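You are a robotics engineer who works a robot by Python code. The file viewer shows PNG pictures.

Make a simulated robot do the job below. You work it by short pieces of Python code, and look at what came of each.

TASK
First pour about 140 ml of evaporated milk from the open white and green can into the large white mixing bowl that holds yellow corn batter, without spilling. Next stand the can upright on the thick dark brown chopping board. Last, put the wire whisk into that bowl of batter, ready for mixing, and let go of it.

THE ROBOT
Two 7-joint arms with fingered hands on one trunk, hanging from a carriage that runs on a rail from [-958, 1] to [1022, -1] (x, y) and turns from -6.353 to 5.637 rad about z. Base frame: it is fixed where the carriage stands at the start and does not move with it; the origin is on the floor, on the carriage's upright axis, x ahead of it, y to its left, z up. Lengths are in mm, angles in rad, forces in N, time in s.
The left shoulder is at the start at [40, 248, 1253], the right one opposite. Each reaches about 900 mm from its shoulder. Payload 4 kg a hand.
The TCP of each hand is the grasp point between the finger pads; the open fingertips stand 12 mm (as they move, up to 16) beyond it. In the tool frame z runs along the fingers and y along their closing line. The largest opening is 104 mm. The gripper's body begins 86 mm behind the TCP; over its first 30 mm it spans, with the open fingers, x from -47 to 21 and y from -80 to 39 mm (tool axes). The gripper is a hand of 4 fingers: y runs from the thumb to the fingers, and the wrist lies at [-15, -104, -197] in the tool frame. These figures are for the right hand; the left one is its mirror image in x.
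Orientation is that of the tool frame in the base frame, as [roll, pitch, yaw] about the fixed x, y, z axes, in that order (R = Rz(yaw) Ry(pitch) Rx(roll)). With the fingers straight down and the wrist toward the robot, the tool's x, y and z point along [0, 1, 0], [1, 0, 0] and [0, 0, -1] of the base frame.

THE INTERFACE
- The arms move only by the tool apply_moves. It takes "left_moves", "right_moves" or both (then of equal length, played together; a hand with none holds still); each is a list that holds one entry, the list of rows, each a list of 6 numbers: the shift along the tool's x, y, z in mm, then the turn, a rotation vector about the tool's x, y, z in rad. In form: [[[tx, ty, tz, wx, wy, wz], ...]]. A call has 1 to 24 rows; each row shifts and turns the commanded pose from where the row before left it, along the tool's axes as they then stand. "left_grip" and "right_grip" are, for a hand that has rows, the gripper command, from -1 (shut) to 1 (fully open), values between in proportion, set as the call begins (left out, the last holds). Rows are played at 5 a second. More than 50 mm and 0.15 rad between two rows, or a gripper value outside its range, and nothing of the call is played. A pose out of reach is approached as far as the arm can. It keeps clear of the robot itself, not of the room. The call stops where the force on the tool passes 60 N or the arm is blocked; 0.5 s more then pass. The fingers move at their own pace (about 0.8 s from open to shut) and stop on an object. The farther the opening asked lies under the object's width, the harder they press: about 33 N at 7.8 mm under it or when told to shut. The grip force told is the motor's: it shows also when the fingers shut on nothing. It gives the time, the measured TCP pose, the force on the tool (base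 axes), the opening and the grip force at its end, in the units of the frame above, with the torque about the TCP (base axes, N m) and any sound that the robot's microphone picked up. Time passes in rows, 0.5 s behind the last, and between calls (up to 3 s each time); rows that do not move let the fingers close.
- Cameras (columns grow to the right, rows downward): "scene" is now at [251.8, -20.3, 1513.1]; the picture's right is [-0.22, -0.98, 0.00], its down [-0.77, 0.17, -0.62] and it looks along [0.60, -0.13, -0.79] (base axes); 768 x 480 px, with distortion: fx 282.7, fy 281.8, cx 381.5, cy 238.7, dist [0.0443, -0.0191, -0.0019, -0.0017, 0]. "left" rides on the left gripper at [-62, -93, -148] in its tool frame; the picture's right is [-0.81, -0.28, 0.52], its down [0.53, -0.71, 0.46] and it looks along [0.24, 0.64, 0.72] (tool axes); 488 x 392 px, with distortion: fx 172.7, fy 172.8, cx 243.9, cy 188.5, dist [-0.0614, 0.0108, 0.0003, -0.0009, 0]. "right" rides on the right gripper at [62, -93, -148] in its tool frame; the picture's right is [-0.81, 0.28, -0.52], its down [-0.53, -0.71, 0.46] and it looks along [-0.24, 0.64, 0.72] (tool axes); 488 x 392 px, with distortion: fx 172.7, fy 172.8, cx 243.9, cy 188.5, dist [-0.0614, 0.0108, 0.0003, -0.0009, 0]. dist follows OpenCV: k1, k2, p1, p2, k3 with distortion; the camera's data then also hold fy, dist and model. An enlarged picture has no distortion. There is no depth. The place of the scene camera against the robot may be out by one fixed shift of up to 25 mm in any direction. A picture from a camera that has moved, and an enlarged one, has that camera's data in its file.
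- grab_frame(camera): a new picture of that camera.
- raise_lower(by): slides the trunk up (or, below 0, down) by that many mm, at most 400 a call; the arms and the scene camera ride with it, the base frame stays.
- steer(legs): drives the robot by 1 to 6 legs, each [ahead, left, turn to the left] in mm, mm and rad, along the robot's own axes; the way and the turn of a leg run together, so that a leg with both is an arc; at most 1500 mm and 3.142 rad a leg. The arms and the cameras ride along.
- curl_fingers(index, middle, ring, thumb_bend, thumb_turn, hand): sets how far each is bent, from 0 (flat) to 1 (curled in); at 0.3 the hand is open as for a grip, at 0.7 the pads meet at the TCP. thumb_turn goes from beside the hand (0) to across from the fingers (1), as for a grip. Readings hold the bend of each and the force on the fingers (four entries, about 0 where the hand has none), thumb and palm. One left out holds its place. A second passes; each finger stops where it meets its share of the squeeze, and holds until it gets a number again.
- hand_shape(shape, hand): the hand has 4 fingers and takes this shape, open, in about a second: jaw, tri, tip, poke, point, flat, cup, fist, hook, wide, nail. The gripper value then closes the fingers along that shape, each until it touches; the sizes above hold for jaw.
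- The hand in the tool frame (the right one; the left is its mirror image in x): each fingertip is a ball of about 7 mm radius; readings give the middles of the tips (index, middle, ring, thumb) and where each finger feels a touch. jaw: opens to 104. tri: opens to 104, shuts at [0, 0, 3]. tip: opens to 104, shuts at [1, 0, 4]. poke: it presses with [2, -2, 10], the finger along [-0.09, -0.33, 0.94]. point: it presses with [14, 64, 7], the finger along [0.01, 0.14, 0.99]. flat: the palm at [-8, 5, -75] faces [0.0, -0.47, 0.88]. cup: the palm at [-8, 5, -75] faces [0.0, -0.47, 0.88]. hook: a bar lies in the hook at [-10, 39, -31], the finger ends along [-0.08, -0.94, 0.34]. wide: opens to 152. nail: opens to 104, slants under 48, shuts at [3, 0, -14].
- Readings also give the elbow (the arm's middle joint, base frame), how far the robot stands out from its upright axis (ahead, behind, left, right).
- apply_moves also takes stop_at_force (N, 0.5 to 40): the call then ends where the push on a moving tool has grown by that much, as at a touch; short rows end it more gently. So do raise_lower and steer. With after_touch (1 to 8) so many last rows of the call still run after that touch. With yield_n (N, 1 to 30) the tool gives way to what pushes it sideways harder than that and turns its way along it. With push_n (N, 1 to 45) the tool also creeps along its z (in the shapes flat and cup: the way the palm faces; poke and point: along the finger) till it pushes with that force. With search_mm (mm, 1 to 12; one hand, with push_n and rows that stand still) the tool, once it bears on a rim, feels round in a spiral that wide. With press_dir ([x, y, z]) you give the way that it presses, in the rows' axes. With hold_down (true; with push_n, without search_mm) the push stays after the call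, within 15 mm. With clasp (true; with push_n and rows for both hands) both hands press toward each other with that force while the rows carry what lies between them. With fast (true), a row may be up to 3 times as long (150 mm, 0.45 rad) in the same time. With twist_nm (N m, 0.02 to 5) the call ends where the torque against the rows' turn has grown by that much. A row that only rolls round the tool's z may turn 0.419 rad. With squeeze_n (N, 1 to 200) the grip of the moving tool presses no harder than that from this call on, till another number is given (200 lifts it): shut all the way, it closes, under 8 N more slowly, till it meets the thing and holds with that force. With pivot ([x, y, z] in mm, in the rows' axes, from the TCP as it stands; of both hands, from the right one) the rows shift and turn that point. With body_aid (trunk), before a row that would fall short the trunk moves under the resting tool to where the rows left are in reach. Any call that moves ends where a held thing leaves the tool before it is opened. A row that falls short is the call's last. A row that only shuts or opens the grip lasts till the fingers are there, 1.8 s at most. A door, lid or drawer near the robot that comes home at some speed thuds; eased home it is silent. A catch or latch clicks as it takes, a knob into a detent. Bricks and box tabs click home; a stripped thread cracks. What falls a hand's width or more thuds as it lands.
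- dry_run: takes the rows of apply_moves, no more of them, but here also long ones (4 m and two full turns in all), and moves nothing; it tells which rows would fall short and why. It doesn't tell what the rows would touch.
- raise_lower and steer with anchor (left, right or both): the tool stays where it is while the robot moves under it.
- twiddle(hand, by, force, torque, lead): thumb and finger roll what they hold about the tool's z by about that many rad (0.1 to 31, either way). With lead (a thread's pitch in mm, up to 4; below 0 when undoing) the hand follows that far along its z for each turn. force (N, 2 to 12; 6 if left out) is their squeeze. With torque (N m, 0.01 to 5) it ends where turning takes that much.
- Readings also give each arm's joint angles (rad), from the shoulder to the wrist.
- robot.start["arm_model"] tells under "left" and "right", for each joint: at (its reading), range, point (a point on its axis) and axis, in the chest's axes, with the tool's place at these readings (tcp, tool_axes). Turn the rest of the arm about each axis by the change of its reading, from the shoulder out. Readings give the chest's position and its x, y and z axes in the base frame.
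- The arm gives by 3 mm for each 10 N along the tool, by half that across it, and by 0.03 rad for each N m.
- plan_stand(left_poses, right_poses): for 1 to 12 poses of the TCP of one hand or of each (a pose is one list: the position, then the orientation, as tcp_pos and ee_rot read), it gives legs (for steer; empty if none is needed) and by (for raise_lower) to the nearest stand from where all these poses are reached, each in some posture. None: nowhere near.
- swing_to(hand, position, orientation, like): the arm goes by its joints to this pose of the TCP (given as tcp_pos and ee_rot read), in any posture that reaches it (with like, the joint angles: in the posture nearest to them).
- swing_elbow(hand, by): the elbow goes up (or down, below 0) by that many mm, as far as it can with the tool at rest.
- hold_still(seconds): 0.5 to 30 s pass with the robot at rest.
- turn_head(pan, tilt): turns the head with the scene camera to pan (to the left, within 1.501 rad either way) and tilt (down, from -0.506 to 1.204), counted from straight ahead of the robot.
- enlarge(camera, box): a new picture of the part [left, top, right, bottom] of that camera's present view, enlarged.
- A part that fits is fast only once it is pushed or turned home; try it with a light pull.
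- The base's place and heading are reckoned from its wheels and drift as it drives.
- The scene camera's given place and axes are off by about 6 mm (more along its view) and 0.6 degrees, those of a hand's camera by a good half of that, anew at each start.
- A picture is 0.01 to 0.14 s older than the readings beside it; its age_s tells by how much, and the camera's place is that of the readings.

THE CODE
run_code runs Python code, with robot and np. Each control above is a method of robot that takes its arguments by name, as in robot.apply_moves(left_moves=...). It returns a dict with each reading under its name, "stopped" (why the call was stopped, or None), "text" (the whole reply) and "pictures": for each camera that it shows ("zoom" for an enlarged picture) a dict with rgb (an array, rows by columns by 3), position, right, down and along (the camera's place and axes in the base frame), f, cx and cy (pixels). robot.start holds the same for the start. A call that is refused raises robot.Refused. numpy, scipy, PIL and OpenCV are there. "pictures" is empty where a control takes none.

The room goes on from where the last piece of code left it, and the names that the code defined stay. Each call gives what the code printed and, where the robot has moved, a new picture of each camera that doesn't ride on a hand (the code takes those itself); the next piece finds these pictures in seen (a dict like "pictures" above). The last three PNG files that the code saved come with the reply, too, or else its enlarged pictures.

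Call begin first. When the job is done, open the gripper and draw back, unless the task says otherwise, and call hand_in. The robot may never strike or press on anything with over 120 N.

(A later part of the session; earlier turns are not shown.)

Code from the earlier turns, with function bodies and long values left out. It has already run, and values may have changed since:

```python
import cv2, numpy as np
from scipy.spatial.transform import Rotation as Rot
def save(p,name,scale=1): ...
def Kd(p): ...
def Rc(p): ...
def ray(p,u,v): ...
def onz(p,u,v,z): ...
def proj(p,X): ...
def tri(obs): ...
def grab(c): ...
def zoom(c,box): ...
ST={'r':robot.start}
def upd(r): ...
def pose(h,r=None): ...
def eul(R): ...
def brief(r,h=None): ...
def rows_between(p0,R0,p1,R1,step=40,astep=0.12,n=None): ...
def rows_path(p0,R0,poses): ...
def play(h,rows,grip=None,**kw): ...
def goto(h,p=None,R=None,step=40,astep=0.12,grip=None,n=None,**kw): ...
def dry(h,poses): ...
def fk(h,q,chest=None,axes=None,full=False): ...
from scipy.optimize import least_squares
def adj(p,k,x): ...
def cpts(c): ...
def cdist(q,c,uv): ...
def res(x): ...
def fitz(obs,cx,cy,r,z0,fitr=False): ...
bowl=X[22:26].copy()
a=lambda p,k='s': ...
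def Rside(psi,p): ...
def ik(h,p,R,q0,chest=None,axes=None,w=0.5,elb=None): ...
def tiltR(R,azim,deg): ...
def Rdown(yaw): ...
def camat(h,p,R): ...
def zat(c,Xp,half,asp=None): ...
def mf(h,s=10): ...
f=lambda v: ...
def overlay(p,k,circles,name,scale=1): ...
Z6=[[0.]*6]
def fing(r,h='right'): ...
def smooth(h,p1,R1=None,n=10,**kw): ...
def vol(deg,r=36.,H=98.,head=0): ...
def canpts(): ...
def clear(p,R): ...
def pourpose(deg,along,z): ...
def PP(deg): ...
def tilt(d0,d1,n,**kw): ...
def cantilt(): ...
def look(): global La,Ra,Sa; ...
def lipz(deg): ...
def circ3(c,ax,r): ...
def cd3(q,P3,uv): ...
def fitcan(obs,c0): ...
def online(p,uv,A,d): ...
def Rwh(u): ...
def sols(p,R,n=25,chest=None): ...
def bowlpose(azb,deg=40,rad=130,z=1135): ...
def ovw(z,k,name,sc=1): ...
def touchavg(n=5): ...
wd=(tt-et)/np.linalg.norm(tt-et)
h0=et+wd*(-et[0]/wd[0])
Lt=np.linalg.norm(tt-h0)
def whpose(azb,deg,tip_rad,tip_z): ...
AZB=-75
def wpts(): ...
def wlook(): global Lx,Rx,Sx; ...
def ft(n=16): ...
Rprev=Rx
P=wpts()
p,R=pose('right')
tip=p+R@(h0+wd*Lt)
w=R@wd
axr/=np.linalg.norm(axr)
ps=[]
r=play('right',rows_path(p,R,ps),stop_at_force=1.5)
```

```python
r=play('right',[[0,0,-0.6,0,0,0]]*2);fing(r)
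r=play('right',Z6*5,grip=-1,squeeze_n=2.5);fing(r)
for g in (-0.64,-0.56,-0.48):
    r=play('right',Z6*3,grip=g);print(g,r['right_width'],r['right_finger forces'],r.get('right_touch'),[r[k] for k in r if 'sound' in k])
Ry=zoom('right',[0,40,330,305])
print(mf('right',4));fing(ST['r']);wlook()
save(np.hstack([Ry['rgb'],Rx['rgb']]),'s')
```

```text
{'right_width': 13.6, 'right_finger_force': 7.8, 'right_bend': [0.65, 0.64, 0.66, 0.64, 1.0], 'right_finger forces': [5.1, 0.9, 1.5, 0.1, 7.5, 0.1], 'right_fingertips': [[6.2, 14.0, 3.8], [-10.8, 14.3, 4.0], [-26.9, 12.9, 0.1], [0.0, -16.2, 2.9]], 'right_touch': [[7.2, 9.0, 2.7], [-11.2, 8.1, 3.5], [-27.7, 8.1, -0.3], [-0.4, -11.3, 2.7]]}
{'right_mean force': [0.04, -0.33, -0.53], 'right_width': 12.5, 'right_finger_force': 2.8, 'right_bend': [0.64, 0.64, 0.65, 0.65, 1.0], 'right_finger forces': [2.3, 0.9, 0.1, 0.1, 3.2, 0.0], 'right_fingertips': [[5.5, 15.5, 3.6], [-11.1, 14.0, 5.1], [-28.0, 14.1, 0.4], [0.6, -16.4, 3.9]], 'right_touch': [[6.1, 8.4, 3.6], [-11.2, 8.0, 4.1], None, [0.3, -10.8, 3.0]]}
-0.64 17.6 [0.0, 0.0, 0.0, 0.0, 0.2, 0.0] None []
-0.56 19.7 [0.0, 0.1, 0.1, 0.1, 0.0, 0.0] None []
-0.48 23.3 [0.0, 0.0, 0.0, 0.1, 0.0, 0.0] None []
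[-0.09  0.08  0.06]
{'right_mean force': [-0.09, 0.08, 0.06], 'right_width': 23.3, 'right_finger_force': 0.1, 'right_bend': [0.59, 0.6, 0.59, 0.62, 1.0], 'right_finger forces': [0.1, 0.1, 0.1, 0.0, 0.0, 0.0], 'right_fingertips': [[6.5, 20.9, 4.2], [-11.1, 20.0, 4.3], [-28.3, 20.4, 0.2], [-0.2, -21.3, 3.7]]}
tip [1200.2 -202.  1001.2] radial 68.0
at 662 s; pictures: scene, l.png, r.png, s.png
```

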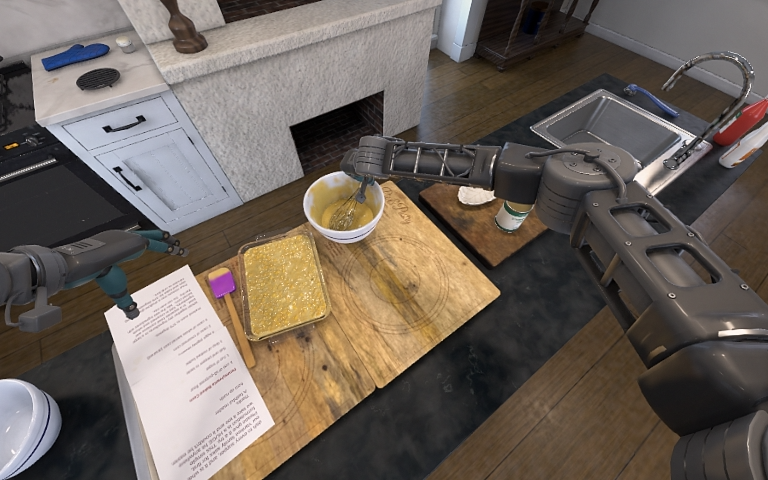

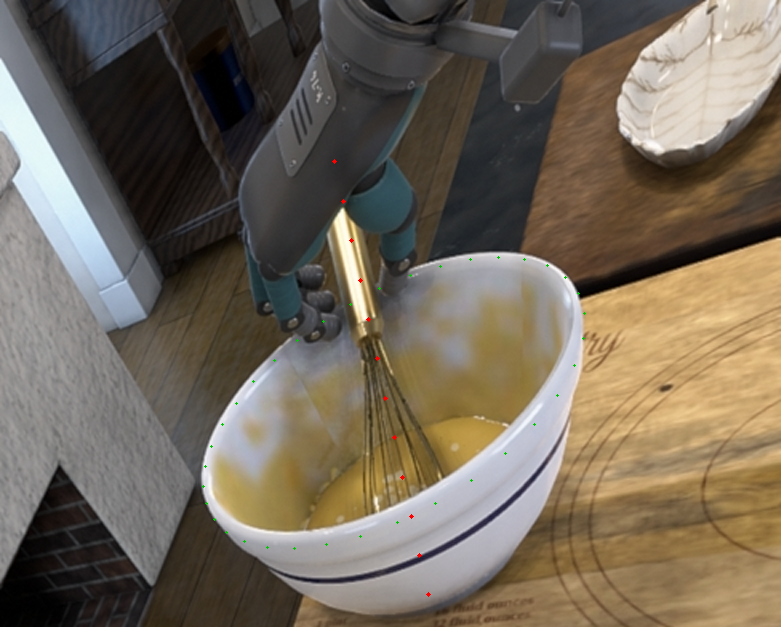

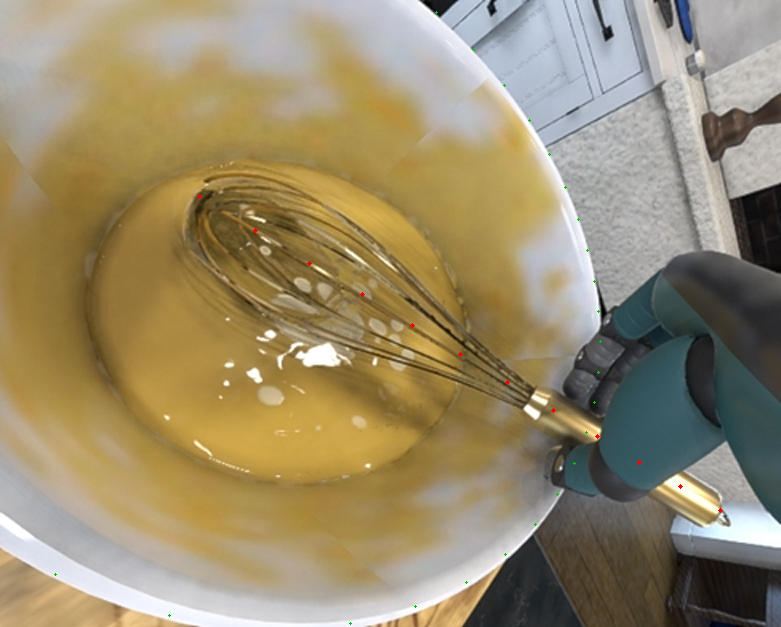

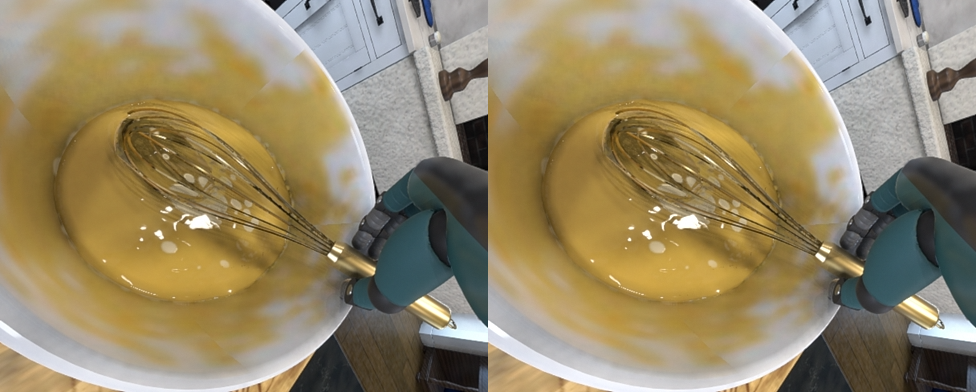

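```python
r=play('right',[[0,0,-1.5,0,0,0]]*2,grip=-0.3)
r=play('right',Z6*3,grip=0.0);fing(r)
r=play('right',[[0,0,-5,0,0,0]]*8,stop_at_force=2);brief(r,'right');fing(r)
Ry=zoom('right',[60,120,360,361]);Ly=zat('left',[bowl[0],bowl[1]-40,1100],55)
mf('right',25)
Rz=zoom('right',[60,120,360,361]);Lz=zat('left',[bowl[0],bowl[1]-40,1100],55)
save(np.vstack([np.hstack([Ry['rgb'],Rz['rgb']]),np.hstack([Ly['rgb'],Lz['rgb']])]),'r')
```

```text
{'right_mean force': [-0.11, -0.16, -0.27], 'right_width': 47.9, 'right_finger_force': 0.2, 'right_bend': [0.5, 0.5, 0.5, 0.52, 1.0], 'right_finger forces': [0.0, 0.1, 0.0, 0.0, 0.1, 0.0], 'right_fingertips': [[5.9, 32.1, 4.1], [-11.5, 32.6, 3.3], [-28.4, 32.8, -0.1], [0.2, -34.6, 3.1]]}
t 665.7 stopped None base [514.4, -1.9, -0.004] chest [517.2, -0.8, 1454.2]
  right [1237.4, -332.7, 1145.8] [-3.103, 0.495, 1.916] F [0.1, 0.2, 0.1] T [0.02, 0.02, -0.02] w 47.9 ff 0.1 
     q [1.396, 0.74, -1.641, 1.299, 0.799, -0.909, 0.377] elb [813.4, -447.3, 1406.6]
{'right_width': 47.9, 'right_finger_force': 0.1, 'right_bend': [0.5, 0.5, 0.5, 0.52, 1.0], 'right_finger forces': [0.1, 0.1, 0.1, 0.1, 0.0, 0.0], 'right_fingertips': [[5.9, 32.1, 4.1], [-11.5, 32.6, 3.3], [-28.4, 32.8, -0.1], [0.2, -34.6, 3.1]]}
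at 691 s; pictures: scene, r.png
```

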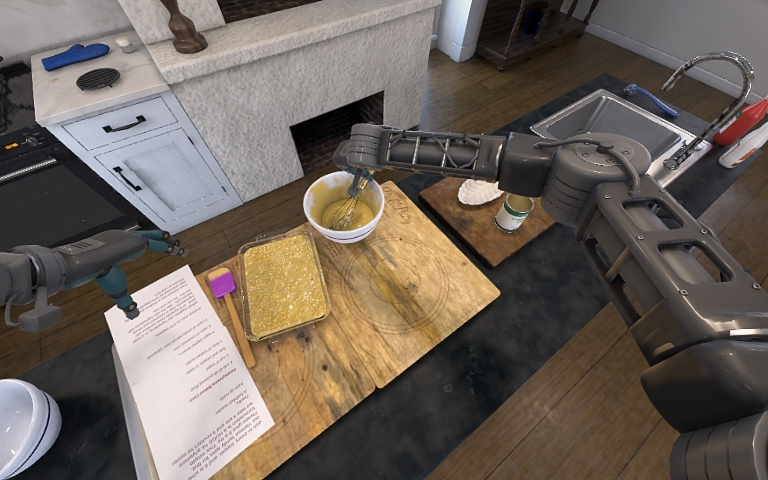

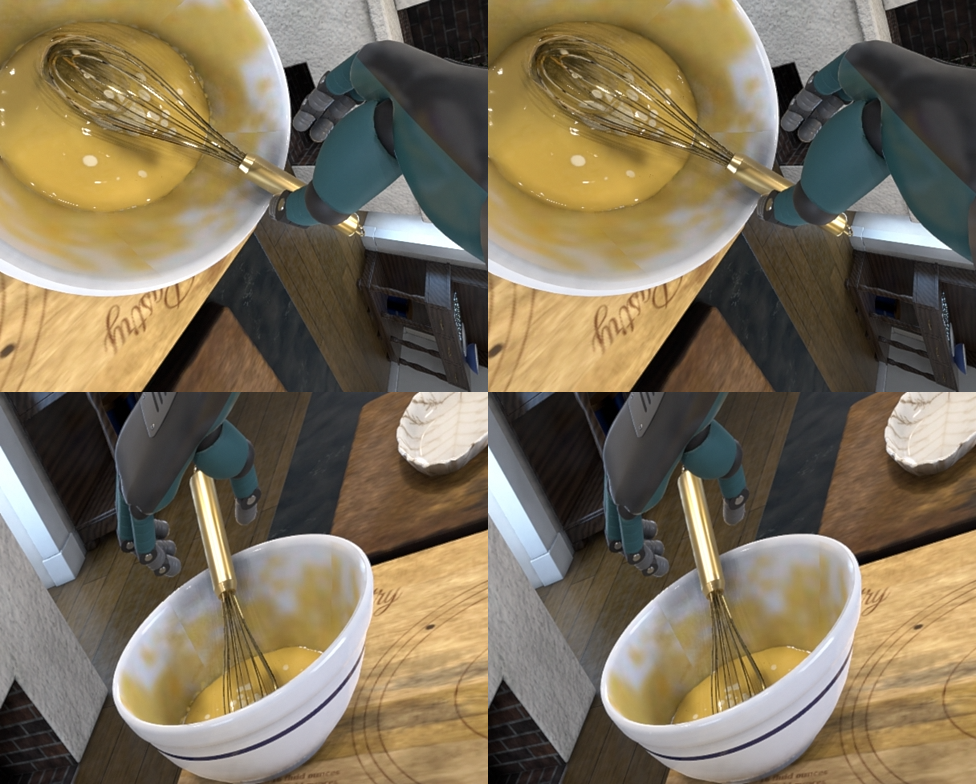

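```python
p,R=pose('right')
r=goto('right',p+[-10,25,140],R,step=15);brief(r,'right')
p,R=pose('right')
r=goto('right',[960,-480,1340],Rdown(20),step=25,astep=0.08,grip=1.0,squeeze_n=200);brief(r,'right')
Sf=zoom('scene',[285,150,425,250]);save(Sf,'s1')
Sg=zoom('scene',[270,135,590,335]);save(Sg,'s2')
Lf=zoom('left',[190,50,400,220]);save(Lf,'l',1.6)
```

```text
t 693.2 stopped None base [514.4, -1.9, -0.004] chest [517.6, -2.0, 1456.6]
  right [1228.0, -307.4, 1286.0] [-3.104, 0.494, 1.916] F [-0.1, 0.1, 1.0] T [0.03, 0.01, 0.01] w 47.9 ff 0.1 
     q [1.59, 0.766, -1.562, 1.426, 0.942, -1.15, 0.286] elb [811.4, -451.5, 1463.1]
t 696.3 stopped None base [514.4, -1.9, -0.004] chest [518.1, -1.1, 1450.6]
  right [960.1, -480.4, 1339.6] [3.138, -0.003, 1.923] F [1.2, 0.0, -0.1] T [0.04, -0.01, -0.04] w 97.7 ff 0.1 
     q [1.583, 1.752, -1.34, 1.96, 1.756, -1.152, -0.147] elb [525.4, -573.4, 1456.5]
at 697 s; pictures: scene, s1.png, s2.png, l.png
```

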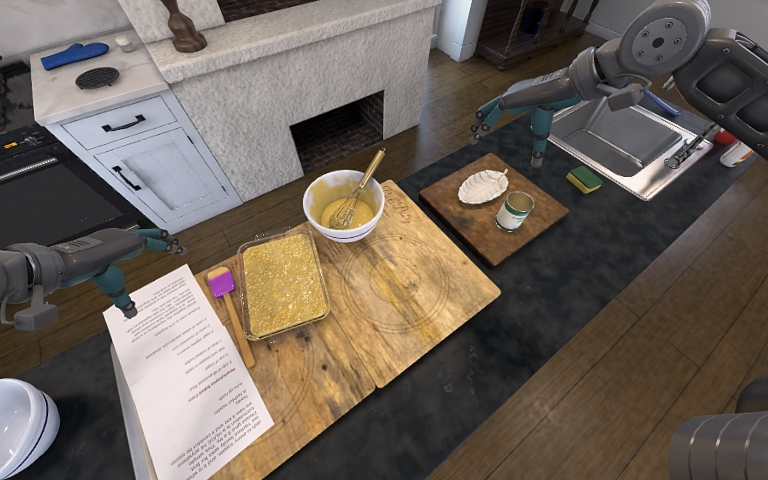

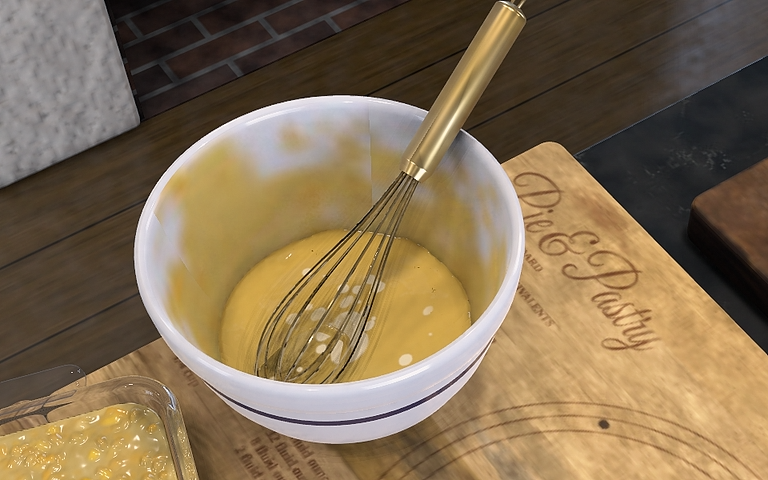

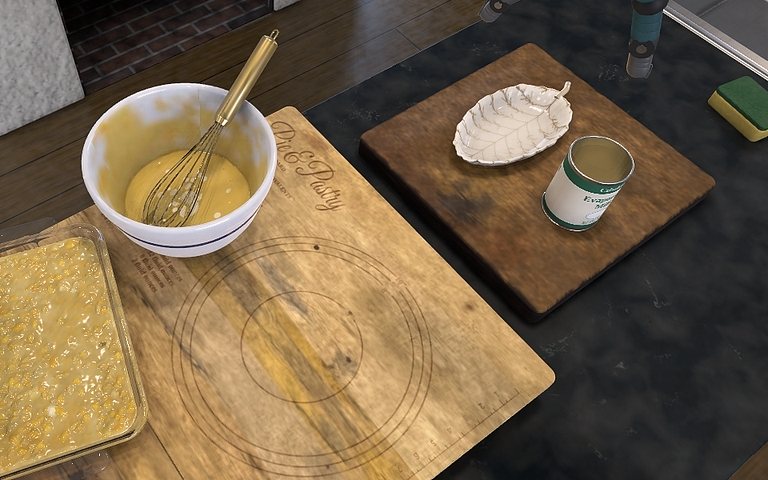

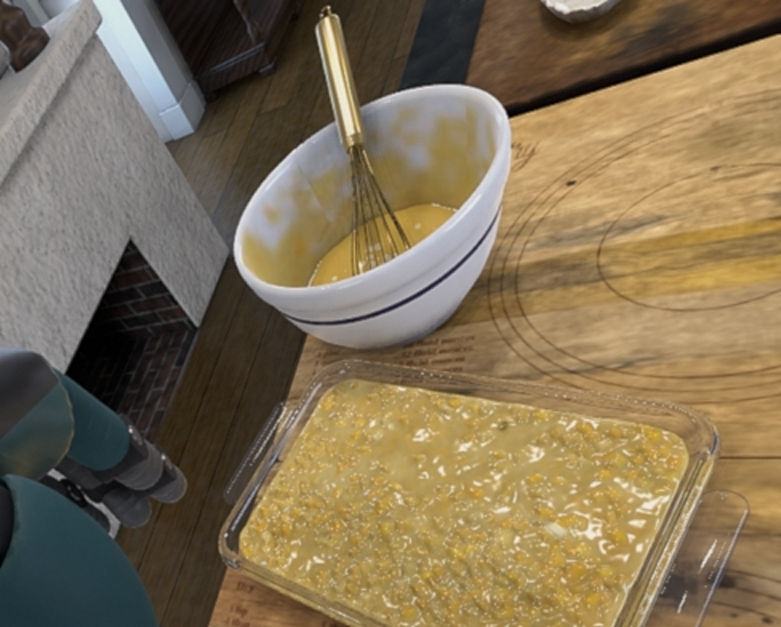

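```python
print('batter now',fitz([(Sf,'s',[(220,335),(250,268),(330,230),(420,245),(462,287),(471,320)])],bowl[0],bowl[1],75,1010,True))
r=goto('right',[900,-640,1300],Rdown(40),step=25,astep=0.08)
Rf=grab('right');print(proj(Rf,[957,-697,1052]))
Rfc=zat('right',[957,-697,1030],33);save(Rfc,'r',2)
mf('right',10)
Sh=zoom('scene',[285,150,425,250]);save(Sh,'s')
```

```text
batter now (array([1011.409,   77.607]), array([-1.2, -0.2,  0.2,  0.3,  0.4,  0.8]))
[[216.635 268.799]]
at 712 s; pictures: scene, r.png, s.png
```

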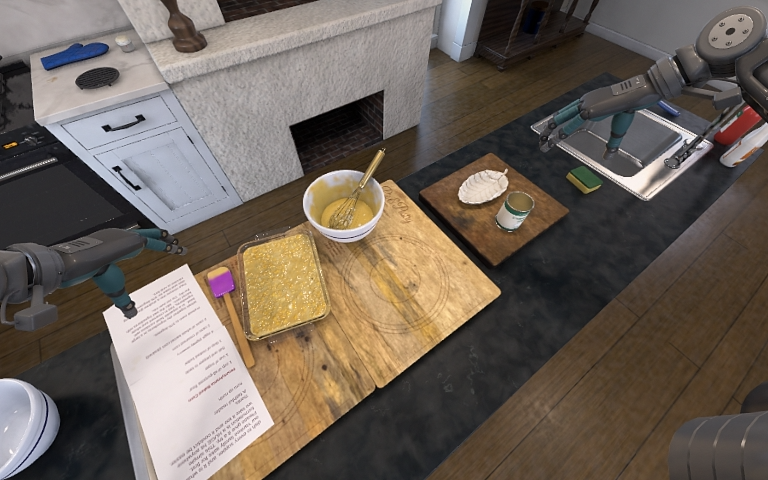

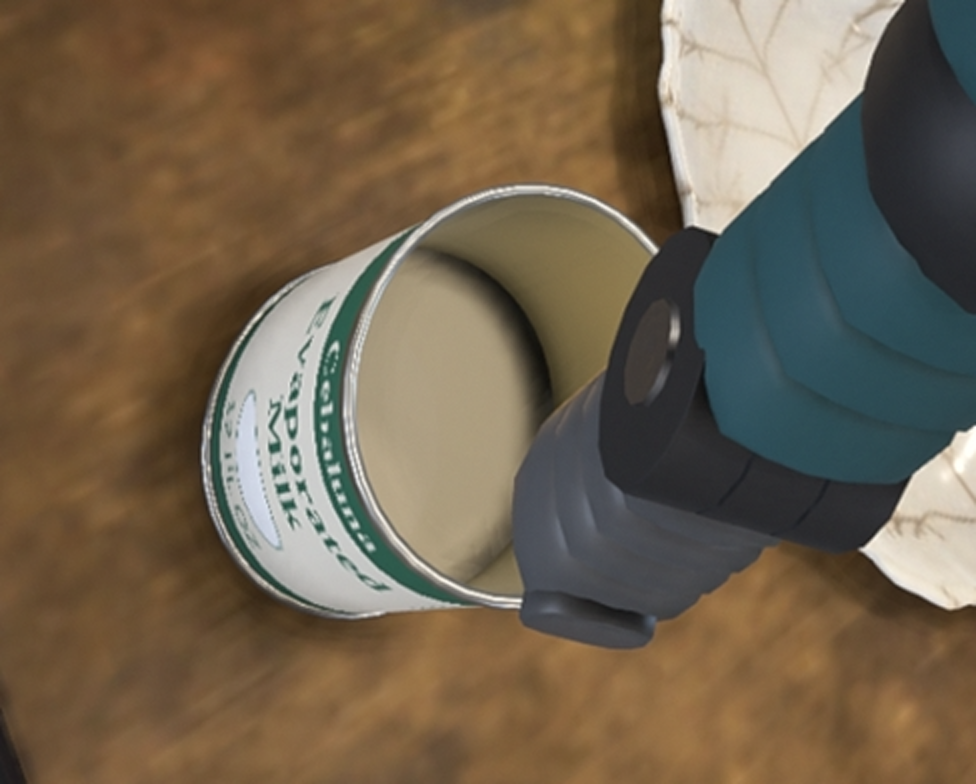

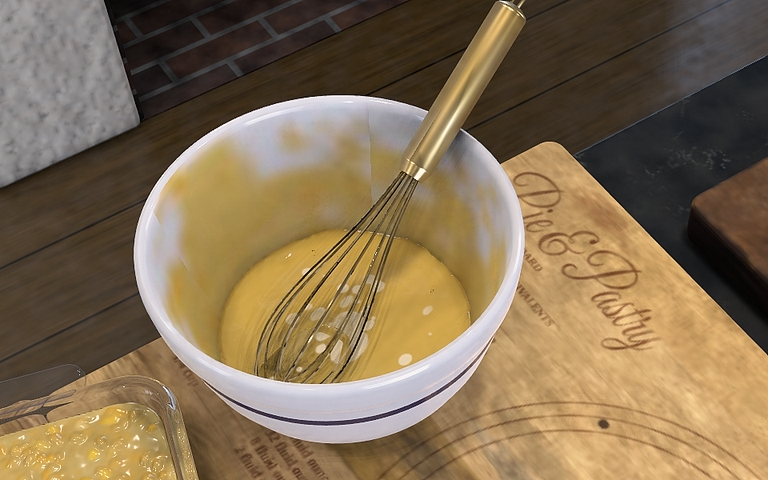

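```python
h2=lambda L:[(x/2,y/2) for x,y in L]
q_=a(Rfc,'r')
s=least_squares(lambda v:np.r_[cdist(q_,[v[0],v[1],v[2],38.3],h2([(342,400),(400,245),(525,184),(645,235),(375,525),(500,607)])),cdist(q_,[v[0],v[1],v[2]-98.5,38.3],h2([(201,455),(240,335),(245,572),(340,617)]))],[957,-697,1052]);print(s.x,s.fun.round(1))
c=s.x
m=least_squares(lambda v:cdist(q_,[c[0],c[1],v[0],36.2],h2([(420,247),(480,270),(530,322),(552,390),(470,582),(505,550)])),[980]);print(m.x,m.fun.round(1),'below rim',c[2]-m.x[0],'ml',np.pi*36.2**2*(c[2]-m.x[0]-38)/1000)
r=goto('right',[860,-520,1340],Rdown(20),step=25,astep=0.08);brief(r)
```

```text
[ 954.933 -696.876 1050.788] [-0.2 -0.2 -0.3  0.3  0.1  0.3  0.8 -0.2 -0.1 -0.8]
[978.917] [ 1.3 -0.6 -0.5 -0.6  1.3  0.7] below rim 71.87066975823927 ml 139.4410993956974
t 715.3 stopped None base [514.4, -1.9, -0.004] chest [518.8, -0.4, 1445.2]
  left [1131.1, 129.6, 1241.0] [3.138, 0.0, 0.701] F [-0.3, -0.4, 0.2] T [0.03, -0.02, -0.05] w 103.8 ff 0.2 
     q [0.969, 0.578, -0.728, 1.597, 1.15, -1.367, -0.173] elb [803.1, 406.1, 1300.2]
  right [860.6, -520.2, 1339.0] [3.139, 0.004, 1.923] F [-0.8, 1.0, 0.2] T [-0.01, 0.0, 0.01] w 97.7 ff 0.1 
     q [1.539, 2.082, -1.29, 2.091, 1.925, -1.171, -0.353] elb [422.7, -544.8, 1458.2]
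at 715 s; pictures: scene
```

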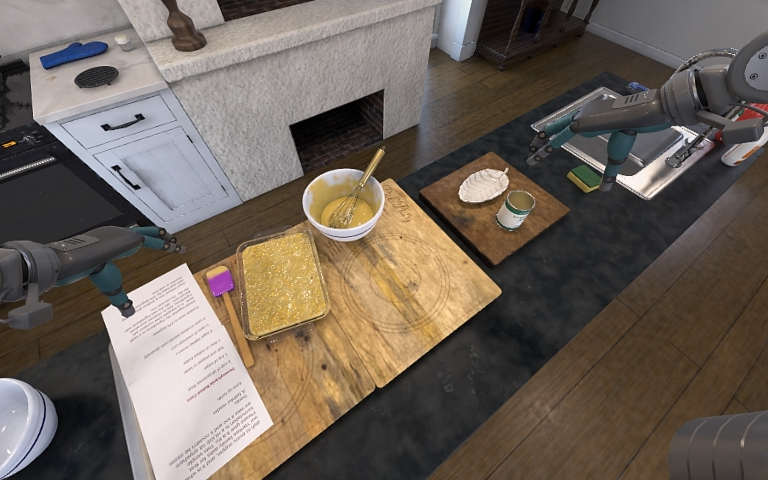

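Request:
hand_in()

```text
Handed in.
```

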